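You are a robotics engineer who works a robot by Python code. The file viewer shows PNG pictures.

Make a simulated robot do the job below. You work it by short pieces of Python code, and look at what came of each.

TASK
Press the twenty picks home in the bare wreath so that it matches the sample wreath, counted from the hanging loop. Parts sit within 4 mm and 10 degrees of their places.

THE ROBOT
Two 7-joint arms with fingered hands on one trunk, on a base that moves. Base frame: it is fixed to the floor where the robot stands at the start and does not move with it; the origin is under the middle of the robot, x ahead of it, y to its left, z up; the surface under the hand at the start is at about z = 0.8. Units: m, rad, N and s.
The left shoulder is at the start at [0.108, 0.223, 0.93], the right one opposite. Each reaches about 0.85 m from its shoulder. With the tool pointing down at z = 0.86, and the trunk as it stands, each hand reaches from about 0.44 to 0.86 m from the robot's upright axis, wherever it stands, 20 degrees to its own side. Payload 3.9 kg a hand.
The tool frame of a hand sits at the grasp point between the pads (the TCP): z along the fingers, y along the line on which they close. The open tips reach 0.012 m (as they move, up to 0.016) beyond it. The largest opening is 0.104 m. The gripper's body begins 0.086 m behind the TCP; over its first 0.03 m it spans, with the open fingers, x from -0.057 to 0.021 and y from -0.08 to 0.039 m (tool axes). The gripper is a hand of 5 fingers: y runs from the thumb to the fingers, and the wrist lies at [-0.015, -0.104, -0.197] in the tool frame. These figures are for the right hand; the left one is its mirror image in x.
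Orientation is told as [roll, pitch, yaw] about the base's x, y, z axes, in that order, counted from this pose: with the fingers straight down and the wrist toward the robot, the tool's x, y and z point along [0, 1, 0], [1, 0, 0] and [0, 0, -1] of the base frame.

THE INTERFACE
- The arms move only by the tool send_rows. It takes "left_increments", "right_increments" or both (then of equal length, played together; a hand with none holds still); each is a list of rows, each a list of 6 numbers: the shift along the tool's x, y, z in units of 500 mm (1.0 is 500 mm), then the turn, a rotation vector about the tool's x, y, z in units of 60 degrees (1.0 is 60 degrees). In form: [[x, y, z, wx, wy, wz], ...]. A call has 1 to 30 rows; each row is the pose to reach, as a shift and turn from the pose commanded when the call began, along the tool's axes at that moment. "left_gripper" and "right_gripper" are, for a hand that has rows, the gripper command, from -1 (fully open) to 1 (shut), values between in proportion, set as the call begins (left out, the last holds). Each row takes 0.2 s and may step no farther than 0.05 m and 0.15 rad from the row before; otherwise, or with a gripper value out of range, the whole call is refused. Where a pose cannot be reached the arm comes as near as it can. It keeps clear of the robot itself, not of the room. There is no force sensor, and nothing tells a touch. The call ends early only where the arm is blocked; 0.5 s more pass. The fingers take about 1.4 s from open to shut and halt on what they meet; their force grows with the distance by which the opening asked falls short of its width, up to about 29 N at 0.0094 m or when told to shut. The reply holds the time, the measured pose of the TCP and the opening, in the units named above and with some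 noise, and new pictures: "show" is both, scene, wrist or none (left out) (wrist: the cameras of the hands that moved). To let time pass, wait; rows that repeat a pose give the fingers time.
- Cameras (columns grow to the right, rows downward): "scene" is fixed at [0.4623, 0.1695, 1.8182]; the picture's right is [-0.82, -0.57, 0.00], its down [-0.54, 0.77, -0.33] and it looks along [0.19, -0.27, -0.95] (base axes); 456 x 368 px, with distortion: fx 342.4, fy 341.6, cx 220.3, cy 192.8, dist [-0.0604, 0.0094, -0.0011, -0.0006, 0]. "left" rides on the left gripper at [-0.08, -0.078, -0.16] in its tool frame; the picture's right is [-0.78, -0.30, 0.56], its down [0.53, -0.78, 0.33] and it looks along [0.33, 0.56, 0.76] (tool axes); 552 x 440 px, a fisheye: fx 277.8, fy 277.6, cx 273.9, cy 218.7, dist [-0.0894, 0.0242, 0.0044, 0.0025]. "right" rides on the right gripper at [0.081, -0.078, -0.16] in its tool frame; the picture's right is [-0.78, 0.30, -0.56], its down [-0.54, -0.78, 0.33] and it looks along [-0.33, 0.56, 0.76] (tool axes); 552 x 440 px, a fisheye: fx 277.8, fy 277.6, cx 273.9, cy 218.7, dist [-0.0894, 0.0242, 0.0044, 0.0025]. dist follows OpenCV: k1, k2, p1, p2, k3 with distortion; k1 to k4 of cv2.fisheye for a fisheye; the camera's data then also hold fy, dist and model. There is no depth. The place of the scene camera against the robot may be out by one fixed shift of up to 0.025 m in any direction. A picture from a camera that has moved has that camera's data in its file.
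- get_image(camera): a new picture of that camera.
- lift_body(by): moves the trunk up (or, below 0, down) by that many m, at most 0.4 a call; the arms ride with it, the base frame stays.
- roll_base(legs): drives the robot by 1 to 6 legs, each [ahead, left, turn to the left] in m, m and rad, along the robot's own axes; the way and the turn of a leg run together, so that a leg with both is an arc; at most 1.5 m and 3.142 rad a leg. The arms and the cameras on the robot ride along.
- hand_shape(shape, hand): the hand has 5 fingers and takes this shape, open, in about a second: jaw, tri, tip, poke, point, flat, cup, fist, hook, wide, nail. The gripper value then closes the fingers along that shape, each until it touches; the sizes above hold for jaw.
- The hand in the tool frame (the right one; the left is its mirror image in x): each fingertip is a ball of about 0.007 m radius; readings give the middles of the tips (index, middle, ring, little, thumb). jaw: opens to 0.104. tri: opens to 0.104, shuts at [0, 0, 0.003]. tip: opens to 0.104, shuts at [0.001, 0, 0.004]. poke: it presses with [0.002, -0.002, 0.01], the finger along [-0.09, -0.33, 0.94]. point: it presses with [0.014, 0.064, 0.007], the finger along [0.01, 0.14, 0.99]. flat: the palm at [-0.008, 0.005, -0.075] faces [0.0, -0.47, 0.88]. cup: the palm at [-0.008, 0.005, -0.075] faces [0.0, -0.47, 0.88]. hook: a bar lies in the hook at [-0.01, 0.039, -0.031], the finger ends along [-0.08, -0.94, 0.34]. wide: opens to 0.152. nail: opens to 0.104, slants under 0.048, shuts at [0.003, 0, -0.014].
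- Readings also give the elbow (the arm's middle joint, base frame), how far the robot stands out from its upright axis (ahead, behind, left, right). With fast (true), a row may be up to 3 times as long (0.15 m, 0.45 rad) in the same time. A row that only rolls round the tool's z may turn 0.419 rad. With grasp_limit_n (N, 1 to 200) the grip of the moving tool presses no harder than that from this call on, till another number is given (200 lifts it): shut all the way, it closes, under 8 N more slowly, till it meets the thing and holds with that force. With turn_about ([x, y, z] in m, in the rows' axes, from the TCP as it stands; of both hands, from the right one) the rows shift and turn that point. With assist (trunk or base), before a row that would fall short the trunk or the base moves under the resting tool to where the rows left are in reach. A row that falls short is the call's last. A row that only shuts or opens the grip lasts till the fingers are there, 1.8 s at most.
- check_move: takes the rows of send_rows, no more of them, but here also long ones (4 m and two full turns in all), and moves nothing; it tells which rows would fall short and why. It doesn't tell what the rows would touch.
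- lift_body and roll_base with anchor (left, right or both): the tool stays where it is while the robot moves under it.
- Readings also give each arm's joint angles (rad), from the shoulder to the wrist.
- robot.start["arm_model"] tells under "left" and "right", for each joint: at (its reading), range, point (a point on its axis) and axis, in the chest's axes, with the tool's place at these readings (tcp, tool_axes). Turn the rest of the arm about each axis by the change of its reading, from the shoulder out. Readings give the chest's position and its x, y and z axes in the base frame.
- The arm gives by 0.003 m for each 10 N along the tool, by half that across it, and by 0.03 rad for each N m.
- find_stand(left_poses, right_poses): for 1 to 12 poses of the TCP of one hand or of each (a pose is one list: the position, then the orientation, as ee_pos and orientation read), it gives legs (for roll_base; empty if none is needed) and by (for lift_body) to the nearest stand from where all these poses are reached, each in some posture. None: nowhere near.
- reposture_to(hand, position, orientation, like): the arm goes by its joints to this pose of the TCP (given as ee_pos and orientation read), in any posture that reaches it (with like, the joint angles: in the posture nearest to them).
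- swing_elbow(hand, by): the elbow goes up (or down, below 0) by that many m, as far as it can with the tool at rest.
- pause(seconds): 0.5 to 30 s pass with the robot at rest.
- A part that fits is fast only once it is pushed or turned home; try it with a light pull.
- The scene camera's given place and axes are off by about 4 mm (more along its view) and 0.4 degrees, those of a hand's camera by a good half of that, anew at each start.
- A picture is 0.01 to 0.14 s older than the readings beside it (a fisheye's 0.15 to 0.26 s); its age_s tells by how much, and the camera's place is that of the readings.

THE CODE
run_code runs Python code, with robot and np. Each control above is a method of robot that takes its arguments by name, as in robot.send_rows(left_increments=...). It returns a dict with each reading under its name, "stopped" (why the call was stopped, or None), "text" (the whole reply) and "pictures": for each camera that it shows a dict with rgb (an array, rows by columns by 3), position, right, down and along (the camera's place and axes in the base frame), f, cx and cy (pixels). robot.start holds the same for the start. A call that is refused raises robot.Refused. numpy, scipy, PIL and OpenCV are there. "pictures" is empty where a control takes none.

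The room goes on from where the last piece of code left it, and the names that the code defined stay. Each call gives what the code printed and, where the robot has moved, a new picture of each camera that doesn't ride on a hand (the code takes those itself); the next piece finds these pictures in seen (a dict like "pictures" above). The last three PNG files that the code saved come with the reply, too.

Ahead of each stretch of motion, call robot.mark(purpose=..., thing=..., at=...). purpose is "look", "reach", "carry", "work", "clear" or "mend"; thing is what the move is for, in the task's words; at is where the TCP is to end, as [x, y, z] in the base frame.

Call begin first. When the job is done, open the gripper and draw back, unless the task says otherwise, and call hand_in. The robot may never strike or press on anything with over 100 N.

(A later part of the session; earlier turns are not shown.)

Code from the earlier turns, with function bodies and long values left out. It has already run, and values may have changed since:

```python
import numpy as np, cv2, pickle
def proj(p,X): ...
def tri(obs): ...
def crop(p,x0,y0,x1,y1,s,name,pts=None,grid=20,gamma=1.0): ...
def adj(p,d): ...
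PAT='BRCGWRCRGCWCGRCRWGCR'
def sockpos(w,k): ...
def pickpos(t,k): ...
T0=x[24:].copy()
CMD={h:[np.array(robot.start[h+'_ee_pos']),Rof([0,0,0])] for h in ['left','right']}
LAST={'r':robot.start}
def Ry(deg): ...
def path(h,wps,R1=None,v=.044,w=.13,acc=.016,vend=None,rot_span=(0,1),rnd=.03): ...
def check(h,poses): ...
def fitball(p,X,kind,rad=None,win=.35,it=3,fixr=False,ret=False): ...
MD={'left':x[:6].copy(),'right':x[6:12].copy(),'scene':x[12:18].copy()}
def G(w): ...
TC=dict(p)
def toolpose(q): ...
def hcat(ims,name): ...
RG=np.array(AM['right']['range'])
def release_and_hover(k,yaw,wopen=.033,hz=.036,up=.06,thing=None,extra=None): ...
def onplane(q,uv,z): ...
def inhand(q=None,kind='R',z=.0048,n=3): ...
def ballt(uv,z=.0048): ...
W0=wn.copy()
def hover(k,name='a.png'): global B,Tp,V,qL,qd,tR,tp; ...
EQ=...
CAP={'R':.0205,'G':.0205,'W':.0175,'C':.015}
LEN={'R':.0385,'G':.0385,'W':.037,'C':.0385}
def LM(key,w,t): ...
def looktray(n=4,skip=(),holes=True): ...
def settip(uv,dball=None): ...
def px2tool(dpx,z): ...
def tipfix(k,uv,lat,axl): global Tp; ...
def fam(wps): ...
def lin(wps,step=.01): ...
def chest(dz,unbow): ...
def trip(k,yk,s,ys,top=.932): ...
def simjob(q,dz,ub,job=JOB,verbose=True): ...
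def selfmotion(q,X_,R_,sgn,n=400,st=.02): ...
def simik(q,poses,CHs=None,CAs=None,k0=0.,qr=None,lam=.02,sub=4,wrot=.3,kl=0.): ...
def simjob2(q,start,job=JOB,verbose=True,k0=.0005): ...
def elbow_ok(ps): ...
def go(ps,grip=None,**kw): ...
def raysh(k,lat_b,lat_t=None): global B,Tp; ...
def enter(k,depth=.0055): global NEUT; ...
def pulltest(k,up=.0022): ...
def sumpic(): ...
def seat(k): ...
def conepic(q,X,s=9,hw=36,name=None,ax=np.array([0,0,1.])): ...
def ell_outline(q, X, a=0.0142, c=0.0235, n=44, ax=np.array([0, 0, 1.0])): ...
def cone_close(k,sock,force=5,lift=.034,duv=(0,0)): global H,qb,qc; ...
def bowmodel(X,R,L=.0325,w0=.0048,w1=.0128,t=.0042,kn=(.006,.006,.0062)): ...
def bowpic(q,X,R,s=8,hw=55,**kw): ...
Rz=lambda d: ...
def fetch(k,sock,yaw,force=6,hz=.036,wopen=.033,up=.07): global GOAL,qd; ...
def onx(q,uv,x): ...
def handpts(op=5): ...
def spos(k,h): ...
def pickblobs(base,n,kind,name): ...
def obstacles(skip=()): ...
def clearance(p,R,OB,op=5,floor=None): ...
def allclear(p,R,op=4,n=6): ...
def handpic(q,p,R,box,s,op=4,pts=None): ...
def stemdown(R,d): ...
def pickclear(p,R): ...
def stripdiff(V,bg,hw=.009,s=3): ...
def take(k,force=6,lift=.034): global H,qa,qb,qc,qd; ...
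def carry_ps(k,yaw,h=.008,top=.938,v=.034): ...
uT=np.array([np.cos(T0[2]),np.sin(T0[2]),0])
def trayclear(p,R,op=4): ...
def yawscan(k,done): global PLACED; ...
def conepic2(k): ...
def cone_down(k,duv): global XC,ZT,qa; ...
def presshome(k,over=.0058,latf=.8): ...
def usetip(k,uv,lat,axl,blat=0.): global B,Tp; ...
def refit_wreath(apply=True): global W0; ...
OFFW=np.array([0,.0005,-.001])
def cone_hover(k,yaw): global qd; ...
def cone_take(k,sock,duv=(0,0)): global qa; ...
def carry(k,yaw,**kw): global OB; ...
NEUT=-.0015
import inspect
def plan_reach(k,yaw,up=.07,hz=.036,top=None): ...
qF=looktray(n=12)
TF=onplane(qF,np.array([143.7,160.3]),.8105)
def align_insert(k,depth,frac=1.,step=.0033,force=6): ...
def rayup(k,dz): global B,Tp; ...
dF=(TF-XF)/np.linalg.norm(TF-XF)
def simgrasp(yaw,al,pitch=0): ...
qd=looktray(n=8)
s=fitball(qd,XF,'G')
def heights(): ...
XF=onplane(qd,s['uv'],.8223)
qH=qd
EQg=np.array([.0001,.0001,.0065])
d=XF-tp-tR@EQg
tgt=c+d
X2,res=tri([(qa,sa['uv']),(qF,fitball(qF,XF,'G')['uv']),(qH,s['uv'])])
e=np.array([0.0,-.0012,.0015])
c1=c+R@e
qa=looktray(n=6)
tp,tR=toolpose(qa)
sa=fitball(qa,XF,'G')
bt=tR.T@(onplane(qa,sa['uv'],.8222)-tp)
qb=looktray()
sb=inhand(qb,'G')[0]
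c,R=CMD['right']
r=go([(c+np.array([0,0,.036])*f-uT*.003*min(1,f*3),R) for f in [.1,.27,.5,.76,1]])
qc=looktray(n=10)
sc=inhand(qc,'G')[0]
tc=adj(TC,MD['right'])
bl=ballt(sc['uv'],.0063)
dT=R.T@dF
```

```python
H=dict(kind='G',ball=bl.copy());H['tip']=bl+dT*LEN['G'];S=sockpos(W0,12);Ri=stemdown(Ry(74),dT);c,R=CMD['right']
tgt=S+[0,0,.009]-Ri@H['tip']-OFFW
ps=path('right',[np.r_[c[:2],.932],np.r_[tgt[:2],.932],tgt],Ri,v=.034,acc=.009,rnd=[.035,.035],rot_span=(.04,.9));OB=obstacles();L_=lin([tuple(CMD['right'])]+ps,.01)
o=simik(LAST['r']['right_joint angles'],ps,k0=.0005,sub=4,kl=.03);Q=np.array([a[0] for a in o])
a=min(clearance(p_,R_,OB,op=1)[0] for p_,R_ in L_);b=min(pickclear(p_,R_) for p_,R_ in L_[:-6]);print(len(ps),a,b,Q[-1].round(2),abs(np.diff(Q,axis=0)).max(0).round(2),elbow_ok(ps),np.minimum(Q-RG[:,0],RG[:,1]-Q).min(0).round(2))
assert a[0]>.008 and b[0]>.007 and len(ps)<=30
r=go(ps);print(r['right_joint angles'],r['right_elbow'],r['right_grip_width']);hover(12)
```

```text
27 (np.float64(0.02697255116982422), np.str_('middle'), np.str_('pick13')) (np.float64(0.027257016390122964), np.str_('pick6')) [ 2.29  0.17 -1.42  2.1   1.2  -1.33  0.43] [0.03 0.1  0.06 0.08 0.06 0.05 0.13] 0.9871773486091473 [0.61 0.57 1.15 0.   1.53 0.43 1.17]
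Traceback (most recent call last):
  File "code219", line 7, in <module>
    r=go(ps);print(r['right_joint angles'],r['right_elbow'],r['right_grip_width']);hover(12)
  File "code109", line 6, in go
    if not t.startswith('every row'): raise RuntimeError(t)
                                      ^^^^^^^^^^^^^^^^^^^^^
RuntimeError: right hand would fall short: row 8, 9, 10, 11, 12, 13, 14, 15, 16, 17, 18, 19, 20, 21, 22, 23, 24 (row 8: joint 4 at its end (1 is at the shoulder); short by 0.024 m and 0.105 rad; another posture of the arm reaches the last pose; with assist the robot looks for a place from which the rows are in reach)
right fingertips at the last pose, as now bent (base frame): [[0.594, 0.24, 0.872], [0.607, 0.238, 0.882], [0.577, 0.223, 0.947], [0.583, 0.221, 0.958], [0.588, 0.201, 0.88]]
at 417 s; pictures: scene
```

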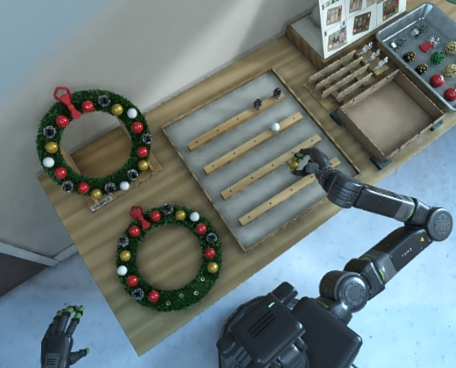

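```python
best=None
for via in [[(.60,-.24),(.66,-.05)],[(.62,-.25),(.69,-.03)],[(.65,-.17)],[(.68,-.12)],[(.70,-.12)]]:
    ps=path('right',[np.r_[c[:2],.925]]+[np.r_[v_,.932] for v_ in via]+[np.r_[tgt[:2],.93],tgt],Ri,v=.036,acc=.009,rnd=[.035]+[.12]*len(via)+[.035],rot_span=(.04,.9))
    o=simik(LAST['r']['right_joint angles'],ps,k0=.0005,sub=4,kl=.03);Q=np.array([a[0] for a in o]);L_=lin([tuple(CMD['right'])]+ps,.01)
    a=min(clearance(p_,R_,OB,op=1)[0] for p_,R_ in L_);b=min(pickclear(p_,R_) for p_,R_ in L_[:-6])
    print(via,len(ps),round(a[0]*1e3),round(b[0]*1e3),round(elbow_ok(ps),3),np.minimum(Q-RG[:,0],RG[:,1]-Q).min(0).round(2),Q[:,3].round(2)[::3],check('right',ps[:30])[:60].replace('\n',' '))
```

```text
[(0.6, -0.24), (0.66, -0.05)] 27 27 33 0.967 [0.6  0.57 1.13 0.1  1.53 0.44 1.17] [2.41 2.35 2.37 2.39 2.37 2.33 2.27 2.15 2.06] every row is in reach right fingertips at the last pose, as 
[(0.62, -0.25), (0.69, -0.03)] 27 27 35 0.966 [0.6  0.58 1.13 0.1  1.53 0.44 1.17] [2.41 2.34 2.32 2.32 2.29 2.25 2.21 2.12 2.06] every row is in reach right fingertips at the last pose, as 
[(0.65, -0.17)] 27 27 31 0.966 [0.6  0.57 1.13 0.1  1.53 0.44 1.17] [2.41 2.36 2.38 2.37 2.39 2.38 2.31 2.17 2.06] every row is in reach right fingertips at the last pose, as 
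[(0.68, -0.12)] 27 27 36 0.966 [0.6  0.58 1.13 0.1  1.53 0.44 1.17] [2.41 2.36 2.39 2.35 2.32 2.31 2.27 2.15 2.06] every row is in reach right fingertips at the last pose, as 
[(0.7, -0.12)] 27 27 35 0.966 [0.6  0.58 1.13 0.1  1.52 0.44 1.17] [2.41 2.36 2.37 2.31 2.27 2.27 2.24 2.13 2.06] every row is in reach right fingertips at the last pose, as
at 417 s; pictures: scene
```

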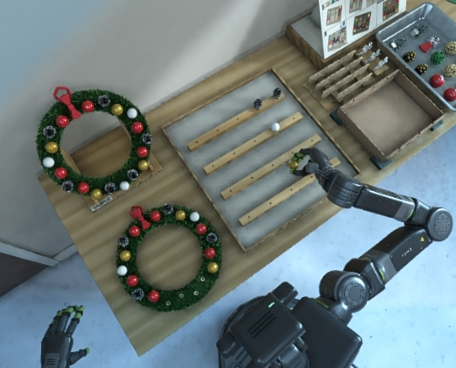

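```python
s_=inhand(None,'G')[0];print(s_['uv'].round(1));assert abs(s_['uv'][0]-262.4)<1
ps=path('right',[np.r_[c[:2],.925],[.68,-.12,.932],np.r_[tgt[:2],.93],tgt],Ri,v=.036,acc=.009,rnd=[.035,.12,.035],rot_span=(.04,.9))
r=go(ps);print(r['right_joint angles'],r['right_elbow'],r['right_grip_width']);hover(12)
```

```text
[262.3 267.3]
[2.372, 0.176, -1.445, 2.093, 1.241, -1.281, 0.454] [0.5193, -0.1427, 1.0614] 0.0232
px [261.62 267.34] shift [ 0.4 -0.2  0.3] stereo-model [-5.9 -0.9  3.2]
n 5 0.14 8 0.23 tool-cmd [ 1.3  0.5 -1.6] tip-sock [ 0.9 -0.1  8. ] head-sock [ 1.  -0.2 46.5]
strip +x is world [ 1.    0.01 -0.  ]
at 423 s; pictures: scene, a.png
```

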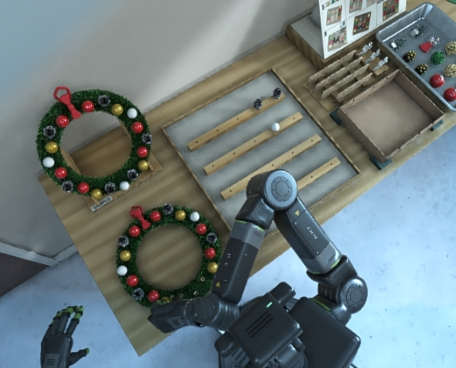

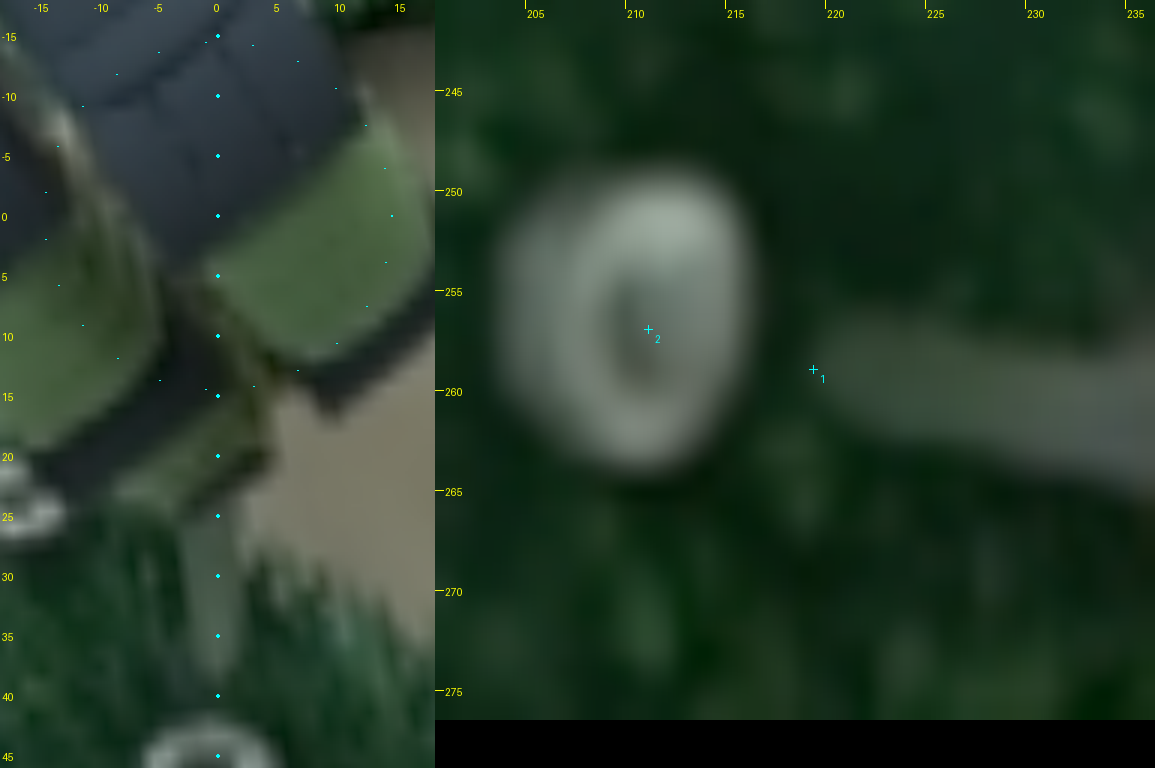

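```python
seat(12)
```

```text
px [261.96 267.37] shift [-0.2  0.1 -0.1] stereo-model [10.5  1.5 -5.7]
n 5 0.16 7 0.15 tool-cmd [ 0.7  0.5 -0.2] tip-sock [-0.5  0.2 -3.9] head-sock [-0.4 -0.  34.6]
strip +x is world [ 1.    0.01 -0.  ]
ENTER True shift 0.2 give 1.3 depth 3.9
px [263.93 267.67] shift [-1.2  0.3 -0.7] stereo-model [ 6.   0.9 -3.1]
n 5 0.12 8 0.25 tool-cmd [1.2 0.4 2.6] tip-sock [  1.2   0.3 -21.2] head-sock [ 1.1 -0.  17.3]
strip +x is world [1.   0.01 0.  ]
PRESS False give 3.5 h 17.3 w 0.0223
at 426 s; pictures: scene, a.png
```

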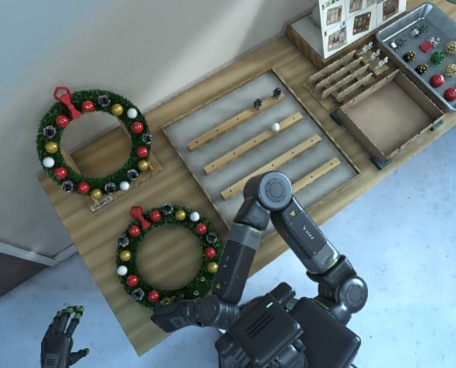

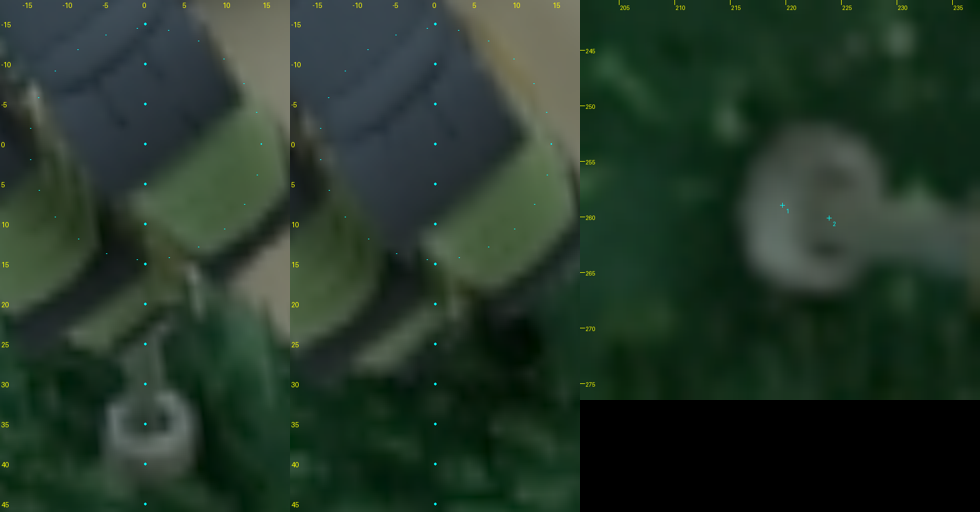

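```python
S=sockpos(W0,12);crop(qd,225,240,290,295,14,'a.png',gamma=.6,grid=5,pts=proj(qd,[S,S+[0,0,.0183]]))
s_=fitball(qd,S+[0,0,.0183],'G');d=s_['d'];P=qd['position'];t=((S-P)[:2]@d[:2])/(d[:2]@d[:2]);print((P+d*t-S)*1e3,d)
for j in (13,15,17,19,1,3):
    X=sockpos(W0,j)+[0,0,.0183];u=proj(qd,X)[0];s_=fitball(qd,X,PAT[j],fixr=True) if 0<u[0]<552 and 0<u[1]<440 else None
    if s_:d=s_['d'];t=((X-P)[:2]@d[:2])/(d[:2]@d[:2]);print(j,u.round(),s_['n'],((P+d*t-sockpos(W0,j))*1e3).round(1))
crop(qd,0,0,552,440,2,'b.png',gamma=.8)
```

```text
[ 0.0182 -0.1238 17.8212] [ 0.8771  0.1286 -0.4628]
17 [317. 322.] 43 [ 0.   0.6 17.6]
19 [309. 369.] 51 [ 0.   0.2 17.7]
1 [291. 415.] 71 [ 0.   0.  18.4]
at 426 s; pictures: a.png, b.png
```

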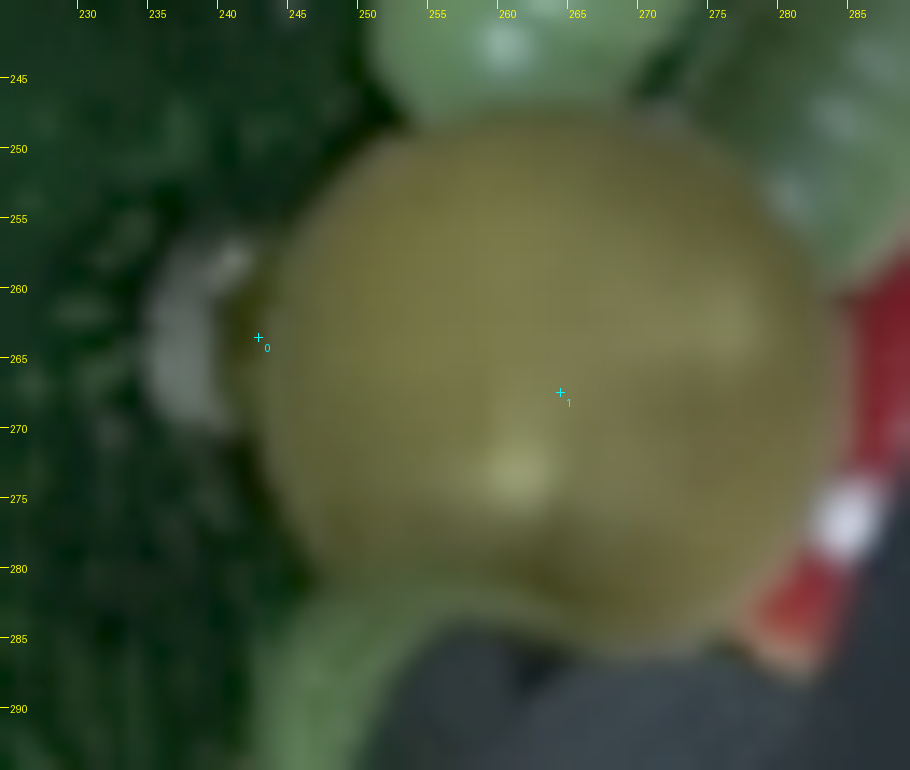

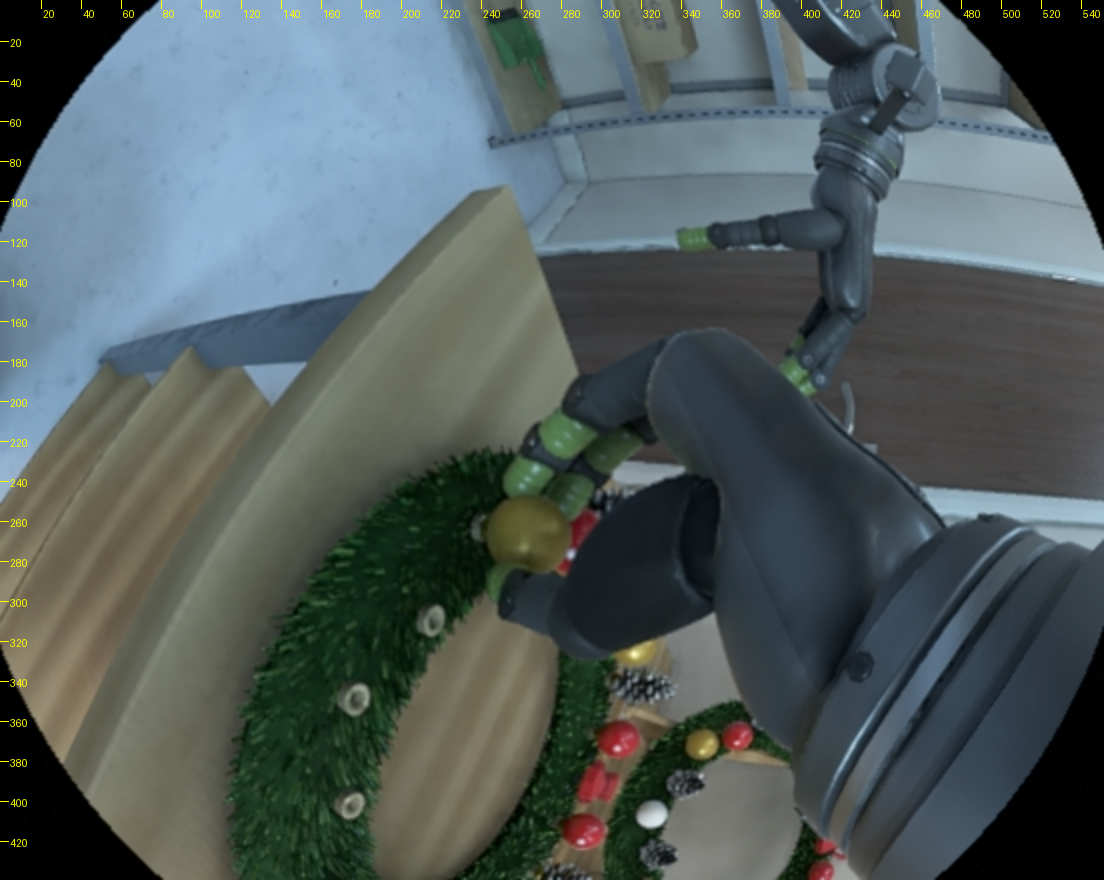

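```python
ok=pulltest(12,up=.0028);S=sockpos(W0,12)
s_=fitball(qd,S+[0,0,.0183],'G');d=s_['d'];P=qd['position'];t=((S-P)[:2]@d[:2])/(d[:2]@d[:2]);print((P+d*t-S)*1e3)
crop(qd,225,240,290,295,14,'a.png',gamma=.6,grid=5,pts=proj(qd,[S,S+[0,0,.0183]]))
import os
if os.path.exists('c.png'):os.remove('c.png')
```

```text
px [262.45 266.86] shift [1.1 0.2 0.4] stereo-model [ 9.8  1.4 -5.3]
n 5 0.11 7 0.15 tool-cmd [ 1.7  0.2 -2.6] tip-sock [  0.9   0.2 -21.1] head-sock [ 1.   0.1 17.4]
strip +x is world [ 1.    0.01 -0.  ]
PULL True give -1.7 h 17.4 w 0.0214
[ 0.0035 -0.0239 17.9354]
at 427 s; pictures: scene, a.png
```

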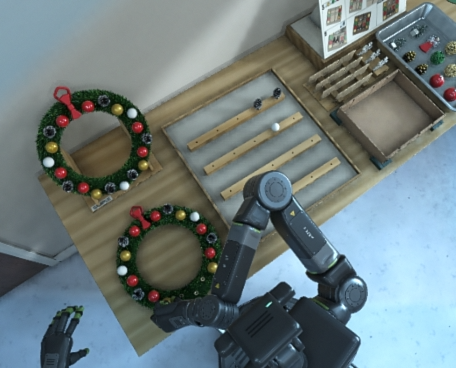

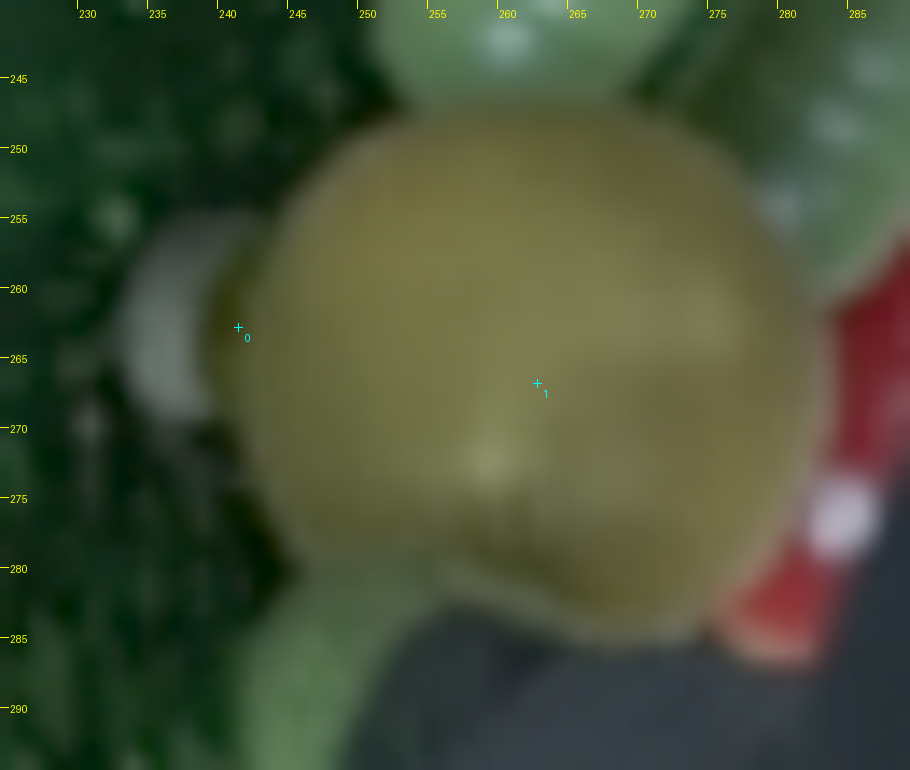

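```python
print('11 first',yawscan(11,[]),'\n9',yawscan(9,[11]),'\n10 last',yawscan(10,[9,11]),'\n10 mid',yawscan(10,[9]),'\n11 last',yawscan(11,[9,10]),'\n9 last',yawscan(9,[10,11]),'\n10 after 11',yawscan(10,[11]))
c,Rc=CMD['right'];q0=LAST['r']['right_joint angles']
for k,yaw in [((3,3),10),((3,4),10),((3,4),-15),((3,4),0)]:
    X=pickpos(T0,k);tgt=X+[0,0,.042]
    ps=path('right',[np.r_[c[:2],.93],np.r_[tgt[:2],.935],tgt],Ry(yaw),rnd=[.03,.028],rot_span=(.12,.9));o=simik(q0,ps,k0=.0005,sub=4,kl=.03);Q=np.array([a[0] for a in o])
    print(k,X.round(3),yaw,len(ps),round(elbow_ok(ps),3),Q[-1].round(2),o[-1][2].round(3),np.minimum(Q-RG[:,0],RG[:,1]-Q).min(0).round(2))
    for sock,ys in [(9,5),(11,-5),(11,-15),(10,35)]:
        S=sockpos(W0,sock);p2=lin([(tgt,Ry(yaw)),(np.r_[tgt[:2],.94],Ry(yaw)),(np.r_[S[:2],.94],Ry(ys)),(S+[0,0,.025],Ry(ys))],.03);o2=simik(Q[-1],p2,k0=.0005,sub=4,kl=.03);Q2=np.array([a[0] for a in o2]);E=np.array([a[2] for a in o2])
        print('   ',sock,ys,Q2[-1].round(2),round(E[E[:,0]>.3,2].min(),3),np.minimum(Q2-RG[:,0],RG[:,1]-Q2).min(0).round(2))
```

```text
11 first [22, 18, 13, 9, 4, 1, -3, -5, -6, -4, -5, -6, -6] 
9 [11, 15, 19, 23, 20, 15, 11, 7, 3, 0, -3, -4, -3] 
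10 last [2, 4, 4, 0, -5, -10, -12, -10, -11, -13, -10, -5, -6] 
10 mid [2, 4, 7, 9, 11, 11, 13, 15, 11, 7, 2, -3, -6] 
11 last [22, 18, 13, 9, 4, 1, -3, -5, -6, -4, -5, -6, -6] 
9 last [11, 15, 19, 23, 20, 15, 11, 7, 3, 0, -3, -4, -3] 
10 after 11 [13, 8, 4, 0, -5, -10, -12, -10, -11, -13, -10, -5, 0]
(3, 3) [ 0.737 -0.452  0.853] 10 21 0.975 [ 2.16  0.97 -1.31  0.68  1.65 -1.42 -0.58] [ 0.392 -0.345  0.982] [0.57 0.57 1.07 0.36 1.21 0.52 2.41]
    9 5 [ 2.32  0.42 -1.44  2.29  1.39 -1.61  1.68] 0.977 [0.51 0.82 1.12 0.22 1.23 0.32 1.32]
    11 -5 [ 2.37  0.13 -1.51  2.04  1.4  -1.67  1.87] 0.98 [0.48 0.53 1.06 0.45 1.23 0.25 1.13]
    11 -15 [ 2.41  0.07 -1.54  1.99  1.47 -1.73  2.03] 0.98 [0.45 0.47 1.02 0.45 1.23 0.18 0.97]
    10 35 [ 2.23  0.44 -1.39  2.26  1.4  -1.35  1.17] 0.975 [0.6  0.82 1.18 0.26 1.17 0.5  1.83]
(3, 4) [ 0.707 -0.526  0.853] 10 22 0.968 [ 2.27  0.8  -1.28  0.09  1.6  -1.49 -0.99] [ 0.426 -0.313  1.015] [0.57 0.57 1.07 0.   1.17 0.47 1.98]
    9 5 [ 2.97 -0.4   2.57  2.15  2.86 -1.27 -0.44] 0.946 [0.   0.   0.   0.   0.   0.   0.14]
    11 -5 [-0.58  2.57  1.48  2.15  1.5  -1.47  1.97] 0.795 [0.   0.   0.51 0.   0.24 0.   0.  ]
    11 -15 [ 2.97  2.57  1.86  0.03  2.71 -2.01 -3.  ] 0.906 [0.   0.   0.11 0.   0.   0.   0.  ]
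    10 35 [-0.8   2.57  1.64  2.26  1.43 -1.24  1.19] 0.924 [0. 0. 0. 0. 0. 0. 0.]
(3, 4) [ 0.707 -0.526  0.853] -15 22 0.97 [ 2.19  1.05 -1.34  0.69  1.45 -1.34 -0.24] [ 0.368 -0.357  0.981] [0.57 0.57 1.07 0.3  1.39 0.57 2.52]
    9 5 [ 2.3   0.42 -1.43  2.29  1.39 -1.63  1.67] 0.972 [0.53 0.81 1.14 0.22 1.28 0.3  1.33]
    11 -5 [ 2.36  0.12 -1.5   2.04  1.4  -1.68  1.87] 0.975 [0.49 0.53 1.07 0.42 1.32 0.23 1.13]
    11 -15 [ 2.41  0.07 -1.54  1.99  1.47 -1.73  2.03] 0.976 [0.45 0.47 1.02 0.43 1.27 0.16 0.97]
    10 35 [ 2.21  0.43 -1.37  2.26  1.39 -1.38  1.17] 0.97 [0.62 0.82 1.2  0.26 1.21 0.47 1.84]
(3, 4) [ 0.707 -0.526  0.853] 0 22 0.968 [ 2.22  0.92 -1.29  0.36  1.56 -1.42 -0.69] [ 0.401 -0.335  0.998] [0.57 0.57 1.07 0.23 1.26 0.53 2.27]
    9 5 [ 2.3   0.42 -1.43  2.29  1.39 -1.63  1.67] 0.969 [0.53 0.81 1.14 0.09 1.28 0.3  1.33]
    11 -5 [ 2.36  0.12 -1.5   2.04  1.4  -1.68  1.87] 0.972 [0.49 0.53 1.07 0.09 1.32 0.24 1.13]
    11 -15 [ 2.41  0.07 -1.54  1.99  1.46 -1.73  2.03] 0.973 [0.45 0.47 1.03 0.09 1.28 0.17 0.97]
    10 35 [ 2.22  0.43 -1.37  2.26  1.39 -1.37  1.17] 0.968 [0.61 0.82 1.19 0.09 1.17 0.49 1.83]
at 427 s; pictures: none, as the robot has not moved
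```

```python
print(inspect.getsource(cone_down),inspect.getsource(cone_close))
cone_hover((3,3),10);qL=heights()
```

```text
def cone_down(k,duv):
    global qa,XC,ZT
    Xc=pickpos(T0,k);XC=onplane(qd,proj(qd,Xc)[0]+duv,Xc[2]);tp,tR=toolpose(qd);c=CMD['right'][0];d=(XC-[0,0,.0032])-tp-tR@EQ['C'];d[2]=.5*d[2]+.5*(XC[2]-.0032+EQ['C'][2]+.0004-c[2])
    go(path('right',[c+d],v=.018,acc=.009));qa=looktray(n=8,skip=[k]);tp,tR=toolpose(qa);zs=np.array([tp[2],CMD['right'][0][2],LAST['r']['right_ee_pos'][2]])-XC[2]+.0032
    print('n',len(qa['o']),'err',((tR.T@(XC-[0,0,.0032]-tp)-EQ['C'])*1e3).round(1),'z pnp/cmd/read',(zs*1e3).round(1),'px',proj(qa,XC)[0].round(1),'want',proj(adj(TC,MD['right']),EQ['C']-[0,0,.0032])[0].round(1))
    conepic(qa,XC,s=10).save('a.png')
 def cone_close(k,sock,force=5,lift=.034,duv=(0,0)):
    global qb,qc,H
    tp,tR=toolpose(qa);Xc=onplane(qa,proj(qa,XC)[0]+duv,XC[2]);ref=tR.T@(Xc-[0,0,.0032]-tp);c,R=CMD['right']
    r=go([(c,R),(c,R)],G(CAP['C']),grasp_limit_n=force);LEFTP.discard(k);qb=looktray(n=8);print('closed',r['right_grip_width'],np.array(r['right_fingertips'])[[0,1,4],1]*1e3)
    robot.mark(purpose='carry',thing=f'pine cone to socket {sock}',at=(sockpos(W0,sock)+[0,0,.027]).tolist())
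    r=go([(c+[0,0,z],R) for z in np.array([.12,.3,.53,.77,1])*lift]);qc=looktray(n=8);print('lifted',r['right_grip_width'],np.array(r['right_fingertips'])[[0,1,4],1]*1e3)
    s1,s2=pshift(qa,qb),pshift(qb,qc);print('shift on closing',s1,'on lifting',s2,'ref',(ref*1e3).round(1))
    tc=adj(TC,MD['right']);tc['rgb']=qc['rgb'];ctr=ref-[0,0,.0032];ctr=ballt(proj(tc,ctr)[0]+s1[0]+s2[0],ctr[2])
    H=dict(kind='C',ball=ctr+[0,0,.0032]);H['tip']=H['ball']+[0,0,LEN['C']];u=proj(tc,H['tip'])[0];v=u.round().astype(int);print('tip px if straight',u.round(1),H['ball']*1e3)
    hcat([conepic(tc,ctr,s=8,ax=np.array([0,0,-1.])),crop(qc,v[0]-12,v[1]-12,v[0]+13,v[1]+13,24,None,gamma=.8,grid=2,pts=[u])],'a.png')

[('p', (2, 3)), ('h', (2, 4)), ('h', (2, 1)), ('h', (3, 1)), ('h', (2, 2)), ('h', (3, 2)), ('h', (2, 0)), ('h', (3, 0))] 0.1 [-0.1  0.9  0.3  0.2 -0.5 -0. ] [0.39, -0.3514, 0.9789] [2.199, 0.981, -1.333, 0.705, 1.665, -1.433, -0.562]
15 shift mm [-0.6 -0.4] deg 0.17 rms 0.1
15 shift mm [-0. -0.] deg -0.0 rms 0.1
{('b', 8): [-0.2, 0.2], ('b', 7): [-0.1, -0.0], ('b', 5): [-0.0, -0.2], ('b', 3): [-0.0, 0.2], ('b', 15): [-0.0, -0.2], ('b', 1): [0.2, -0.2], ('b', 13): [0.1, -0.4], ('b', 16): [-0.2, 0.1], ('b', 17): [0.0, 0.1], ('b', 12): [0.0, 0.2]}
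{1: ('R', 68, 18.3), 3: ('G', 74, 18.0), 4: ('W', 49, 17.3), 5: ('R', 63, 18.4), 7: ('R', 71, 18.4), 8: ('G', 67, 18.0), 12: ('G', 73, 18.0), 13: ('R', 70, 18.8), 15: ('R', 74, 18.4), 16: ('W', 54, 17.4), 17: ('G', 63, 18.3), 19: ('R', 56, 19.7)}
at 434 s; pictures: scene, a.png
```

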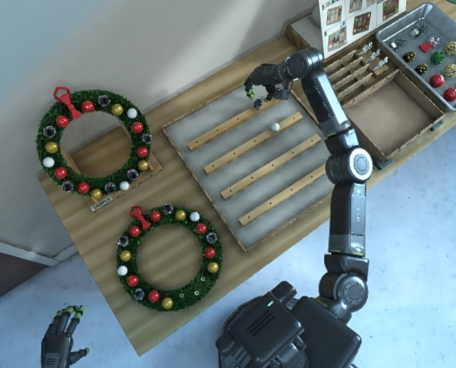

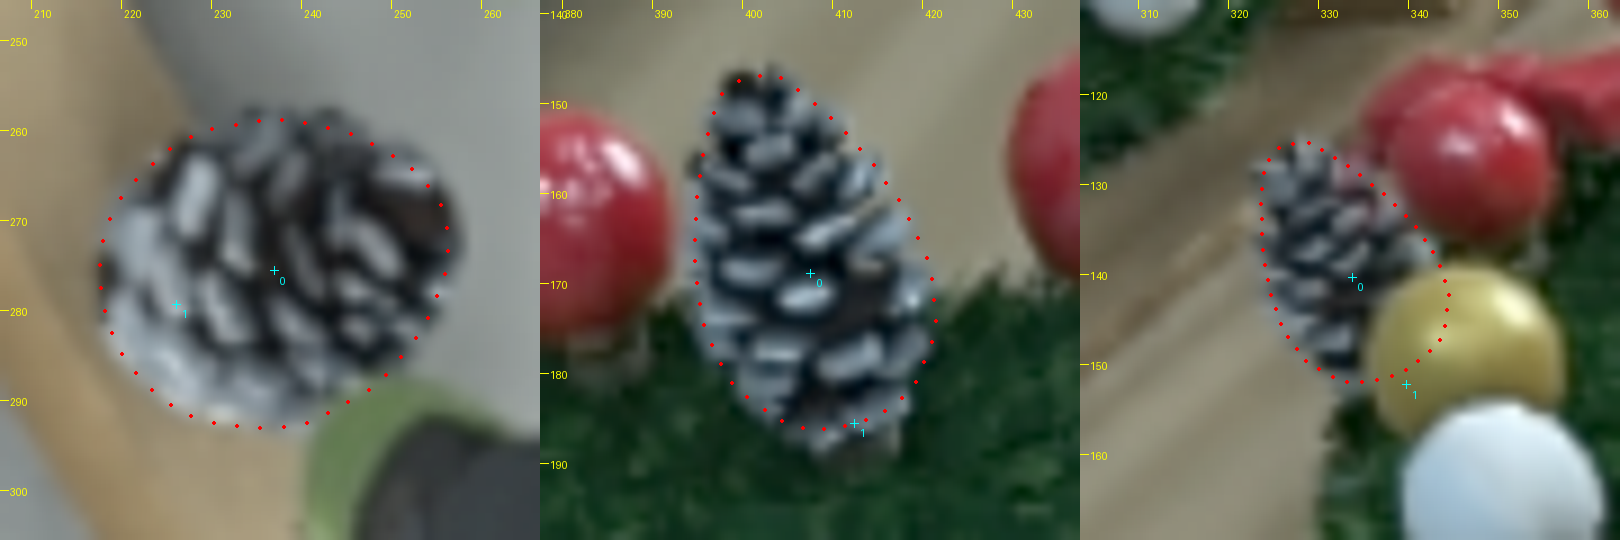

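```python
cone_take((3,3),9,duv=(.4,-.6))
```

```text
n 8 err [-0.3  0.3 -1.3] z pnp/cmd/read [7.7 9.7 8.3] px [262.3 266.7] want [260.8 267.3]
e [-0.7  0.7 -0.4]
closed 0.0197 [ 15.8  17.  -19.1]
lifted 0.0211 [ 15.8  17.  -18. ]
shift on closing (array([0.2, 1.2]), 0.78) on lifting (array([ 0.8, -0.8]), 0.76) ref [0.2 0.6 7.7]
tip px if straight [237.  276.4] [-0.6673  0.7529  7.7272]
at 438 s; pictures: scene, a.png
```

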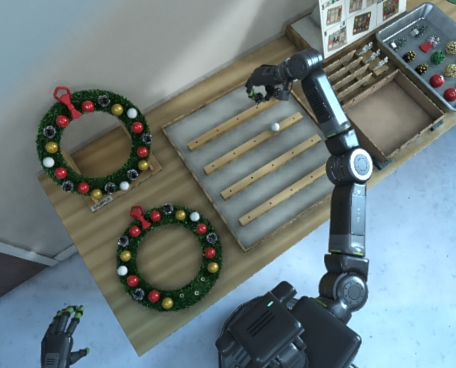

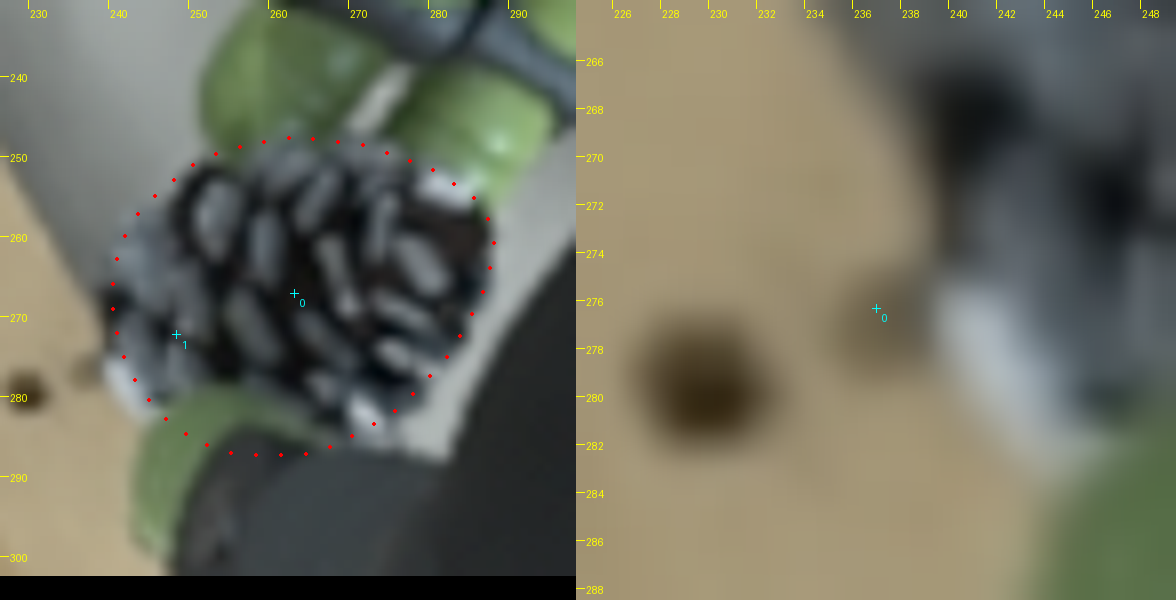

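```python
settip([237.3,277.0]);carry(9,5,top=.94);hover(9)
```

```text
tip-head [ 0.2 -1.  38.5]
room 32 thumb pick8 19 pick6
[2.44, 0.422, -1.415, 2.26, 1.489, -1.607, 1.655] [0.4824, -0.2135, 1.0773] 0.0195
n 8 0.13 9 0.16 tool-cmd [ 1.2 -0.8 -0.7] tip-sock [ 1.  -1.4  8.3] head-sock [ 1.2 -1.3 46.8]
strip +x is world [ 1.  -0.1 -0. ]
at 443 s; pictures: scene, a.png
```

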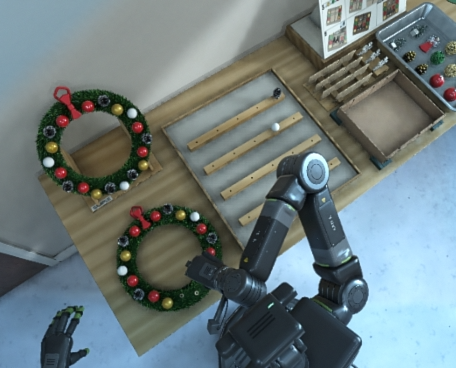

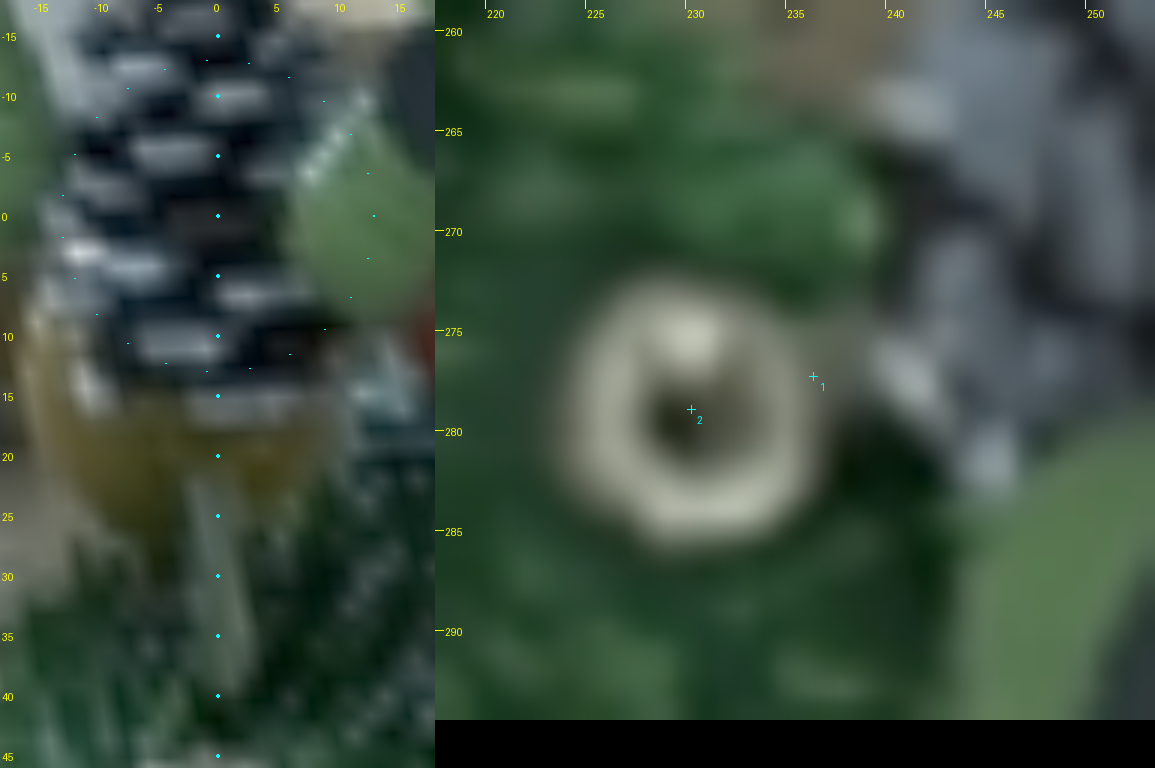

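```python
usetip(9,[237.3,276.9],.5,37.7,-1.1);H['ball']=H['tip']+(H['ball']-H['tip'])/np.linalg.norm(H['ball']-H['tip'])*LEN['C'];B=tp+tR@H['ball']
seat(9)
```

```text
stereo tip centre - sock [ 1.5 -1.7  9. ] [array([ 0., -0.]), array([0., 0.])] model [ 1.  -1.4  9.9]
len 39.4 dir [ 0.037 -0.012 -0.999] tip-sock [ 1.5 -1.7  7.4]
n 9 0.18 9 0.15 tool-cmd [ 1.4 -1.2 -0.9] tip-sock [ 0.5 -0.5 -5.7] head-sock [ 0.3 -0.4 32.8]
strip +x is world [ 0.99 -0.11  0.01]
ENTER True shift 0.3 give -0.2 depth 5.7
n 9 0.17 9 0.17 tool-cmd [ 1.6 -0.8  3.1] tip-sock [  0.7   0.4 -22.1] head-sock [ 0.3  0.3 16.4]
strip +x is world [ 0.99 -0.11  0.01]
pshift (array([ 0.4, -0.8]), 0.85)
PRESS False give 3.9 h 16.4 w 0.0185
at 446 s; pictures: scene, a.png
```

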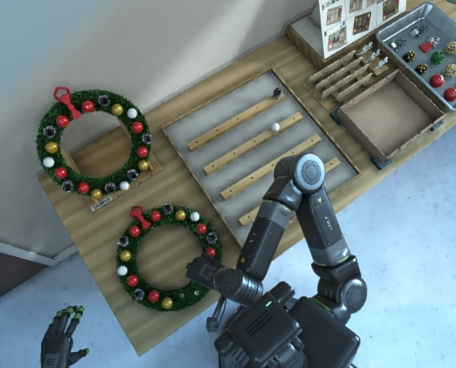

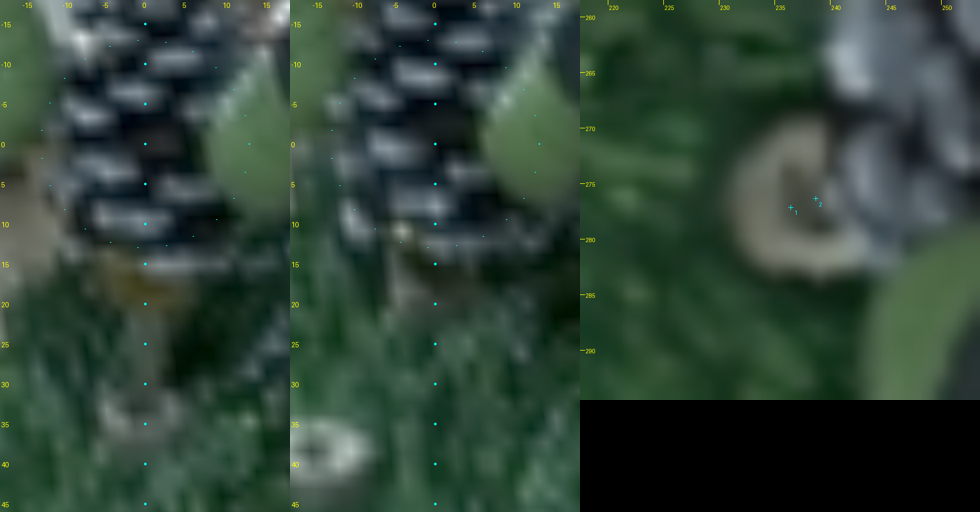

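```python
hcat([conepic(qL,sockpos(W0,j)+[0,0,.0215],s=14,hw=26) for j in (9,14)],'a.png');print(LAST['r']['right_fingertips'])
```

```text
[[0.0095, 0.0152, 0.0042], [-0.008, 0.0174, 0.0046], [-0.025, -0.0036, -0.0649], [-0.037, -0.0063, -0.0703], [-0.0001, -0.0172, 0.003]]
at 446 s; pictures: a.png
```

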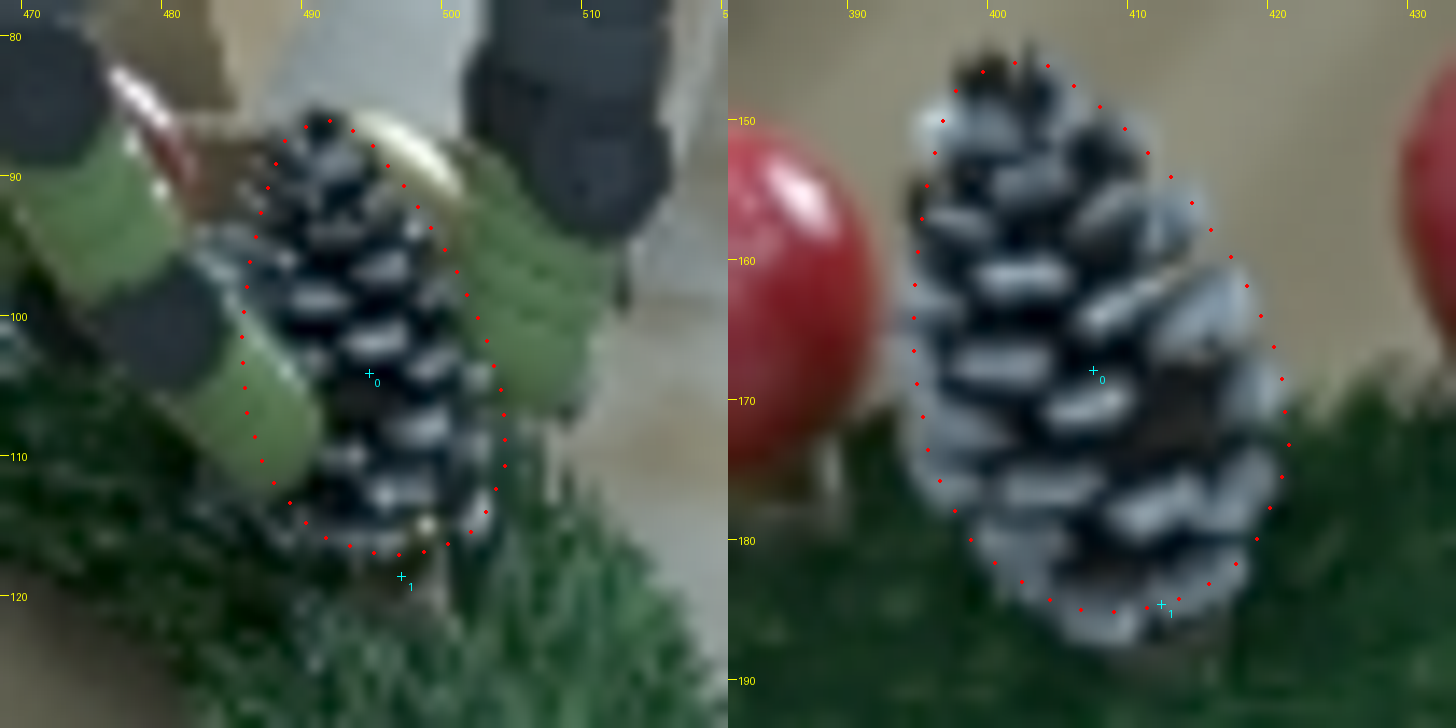

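```python
c,R=CMD['right'];qL0=qL;h0=(B-sockpos(W0,9))[2]
robot.mark(purpose='work',thing='press the pine cone home in socket 9',at=(c-[0,0,.0016]).tolist())
go([(c-[0,0,.0016],R)]);hover(9,None);print('give',((tp-CMD['right'][0])[2]-NEUT)*1e3);i1=conepic(qL,sockpos(W0,9)+[0,0,.0215],s=12,hw=22)
H['ball']=H['ball']+tR.T@np.array([0,0,.0183-(B-sockpos(W0,9))[2]]);B=tp+tR@H['ball']
pulltest(9,up=.0025);i2=conepic(qL,sockpos(W0,9)+[0,0,.0215],s=12,hw=22)
hcat([conepic(qL0,sockpos(W0,9)+[0,0,.0215],s=12,hw=22),i1,i2],'a.png');os.remove('c.png')
```

```text
n 9 0.18 9 0.16 tool-cmd [ 1.3 -0.9  4.5] tip-sock [  0.5   0.3 -22.3] head-sock [-0.   0.3 16.2]
strip +x is world [ 0.99 -0.11  0.01]
give 5.315124255794501
n 9 0.16 9 0.16 tool-cmd [ 1.3 -0.8 -2.4] tip-sock [  0.2   0.3 -21.4] head-sock [-0.1  0.4 19.2]
strip +x is world [ 0.99 -0.11  0.01]
pshift (array([-0.2,  0.4]), 0.91)
PULL True give -1.6 h 19.2 w 0.018
at 447 s; pictures: scene, a.png
```

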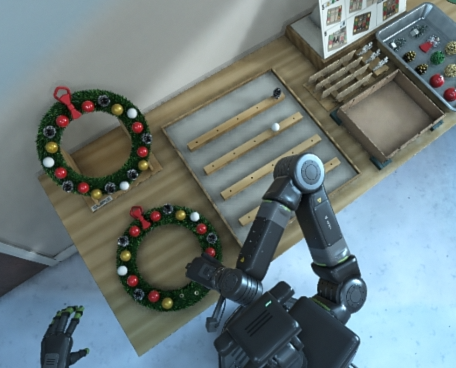

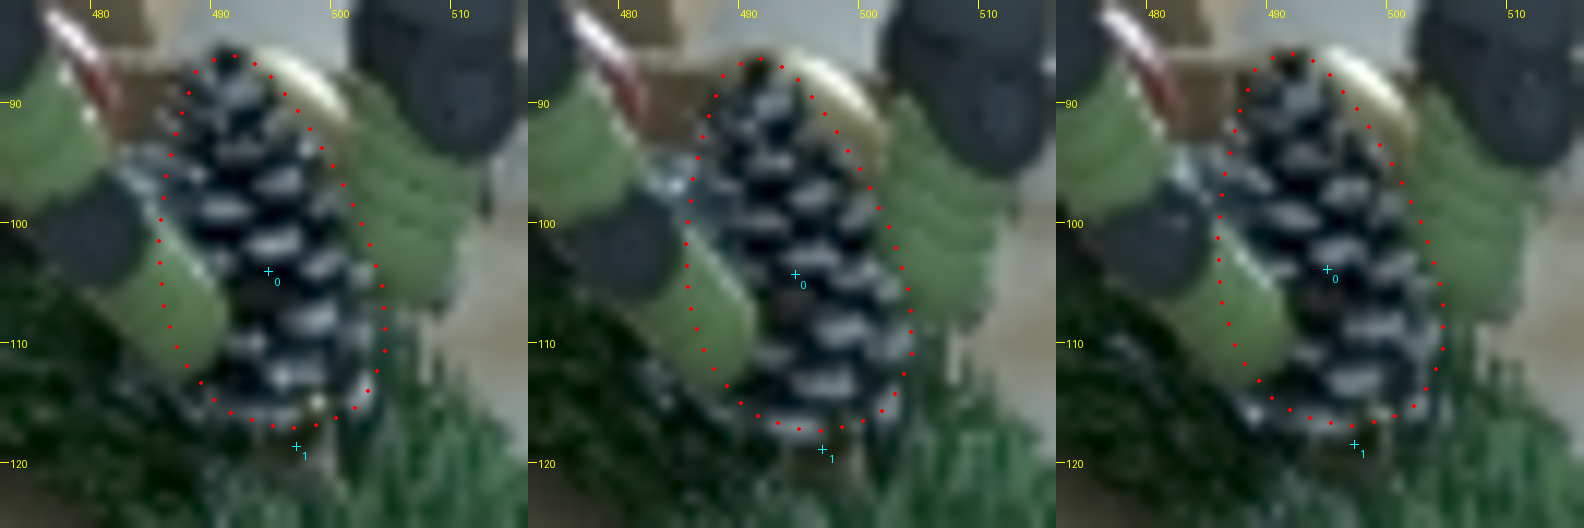

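```python
k=(2,3)
release_and_hover(k,10,wopen=.031,hz=.036,up=.08);qd=looktray(n=6);print(list(qd['o']),round(qd['rms'],2),(qd['e']*1e3).round(1),LAST['r']['right_joint angles'],LAST['r']['right_elbow']);refit_wreath()
qL=heights();hcat([conepic(qL,sockpos(W0,j)+[0,0,.0215],s=9,hw=24) for j in (2,6,9,14)],'b.png')
print(np.array(LAST['r']['right_fingertips'])[[0,1,4]]*1e3)
EQ['W']=np.array([.0005,0,.0063]);GOAL=[10];take(k,force=3.5)
```

```text
[('p', (2, 3)), ('h', (2, 4)), ('h', (1, 2)), ('h', (2, 1)), ('h', (3, 1)), ('h', (2, 2)), ('h', (1, 0)), ('h', (3, 2)), ('h', (1, 3)), ('h', (1, 1)), ('h', (2, 0)), ('h', (1, 4)), ('h', (3, 0))] 0.12 [ 0.5  0.3  0.5  0.5  0.1 -0.1] [2.101, 1.358, -1.265, 1.358, 1.688, -1.417, -0.276] [0.2773, -0.3927, 0.9474]
14 shift mm [0.  0.2] deg -0.04 rms 0.11
14 shift mm [-0. -0.] deg -0.0 rms 0.11
{1: ('R', 71, 18.2), 3: ('G', 70, 17.9), 4: ('W', 48, 17.2), 5: ('R', 60, 18.4), 7: ('R', 77, 18.5), 8: ('G', 26, 19.0), 12: ('G', 69, 18.0), 13: ('R', 73, 18.6), 15: ('R', 73, 18.4), 16: ('W', 52, 17.2), 17: ('G', 62, 18.3), 19: ('R', 48, 19.4)}
[[  8.5  22.9   4.3]
 [ -7.8  22.6   4. ]
 [  0.  -24.    2.2]]
open px [262.8 267.4] n 12 err [-1.6  1.1 -0.4] z pnp/cmd/read [np.float64(4.9), np.float64(6.8), np.float64(6.1)]
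corrected [261.7 268.7]
closed 0.0214 [ 17.1  17.1 -19.2]
lifted 0.0213 [ 17.1  17.1 -19.2]
closed px [260.3 268.7] lifted px [260.  268.9] dist 0.1946
tip px if straight [236.8 277. ] [ 0.4002 -0.94    6.3   ]
at 457 s; pictures: scene, b.png, a.png
```

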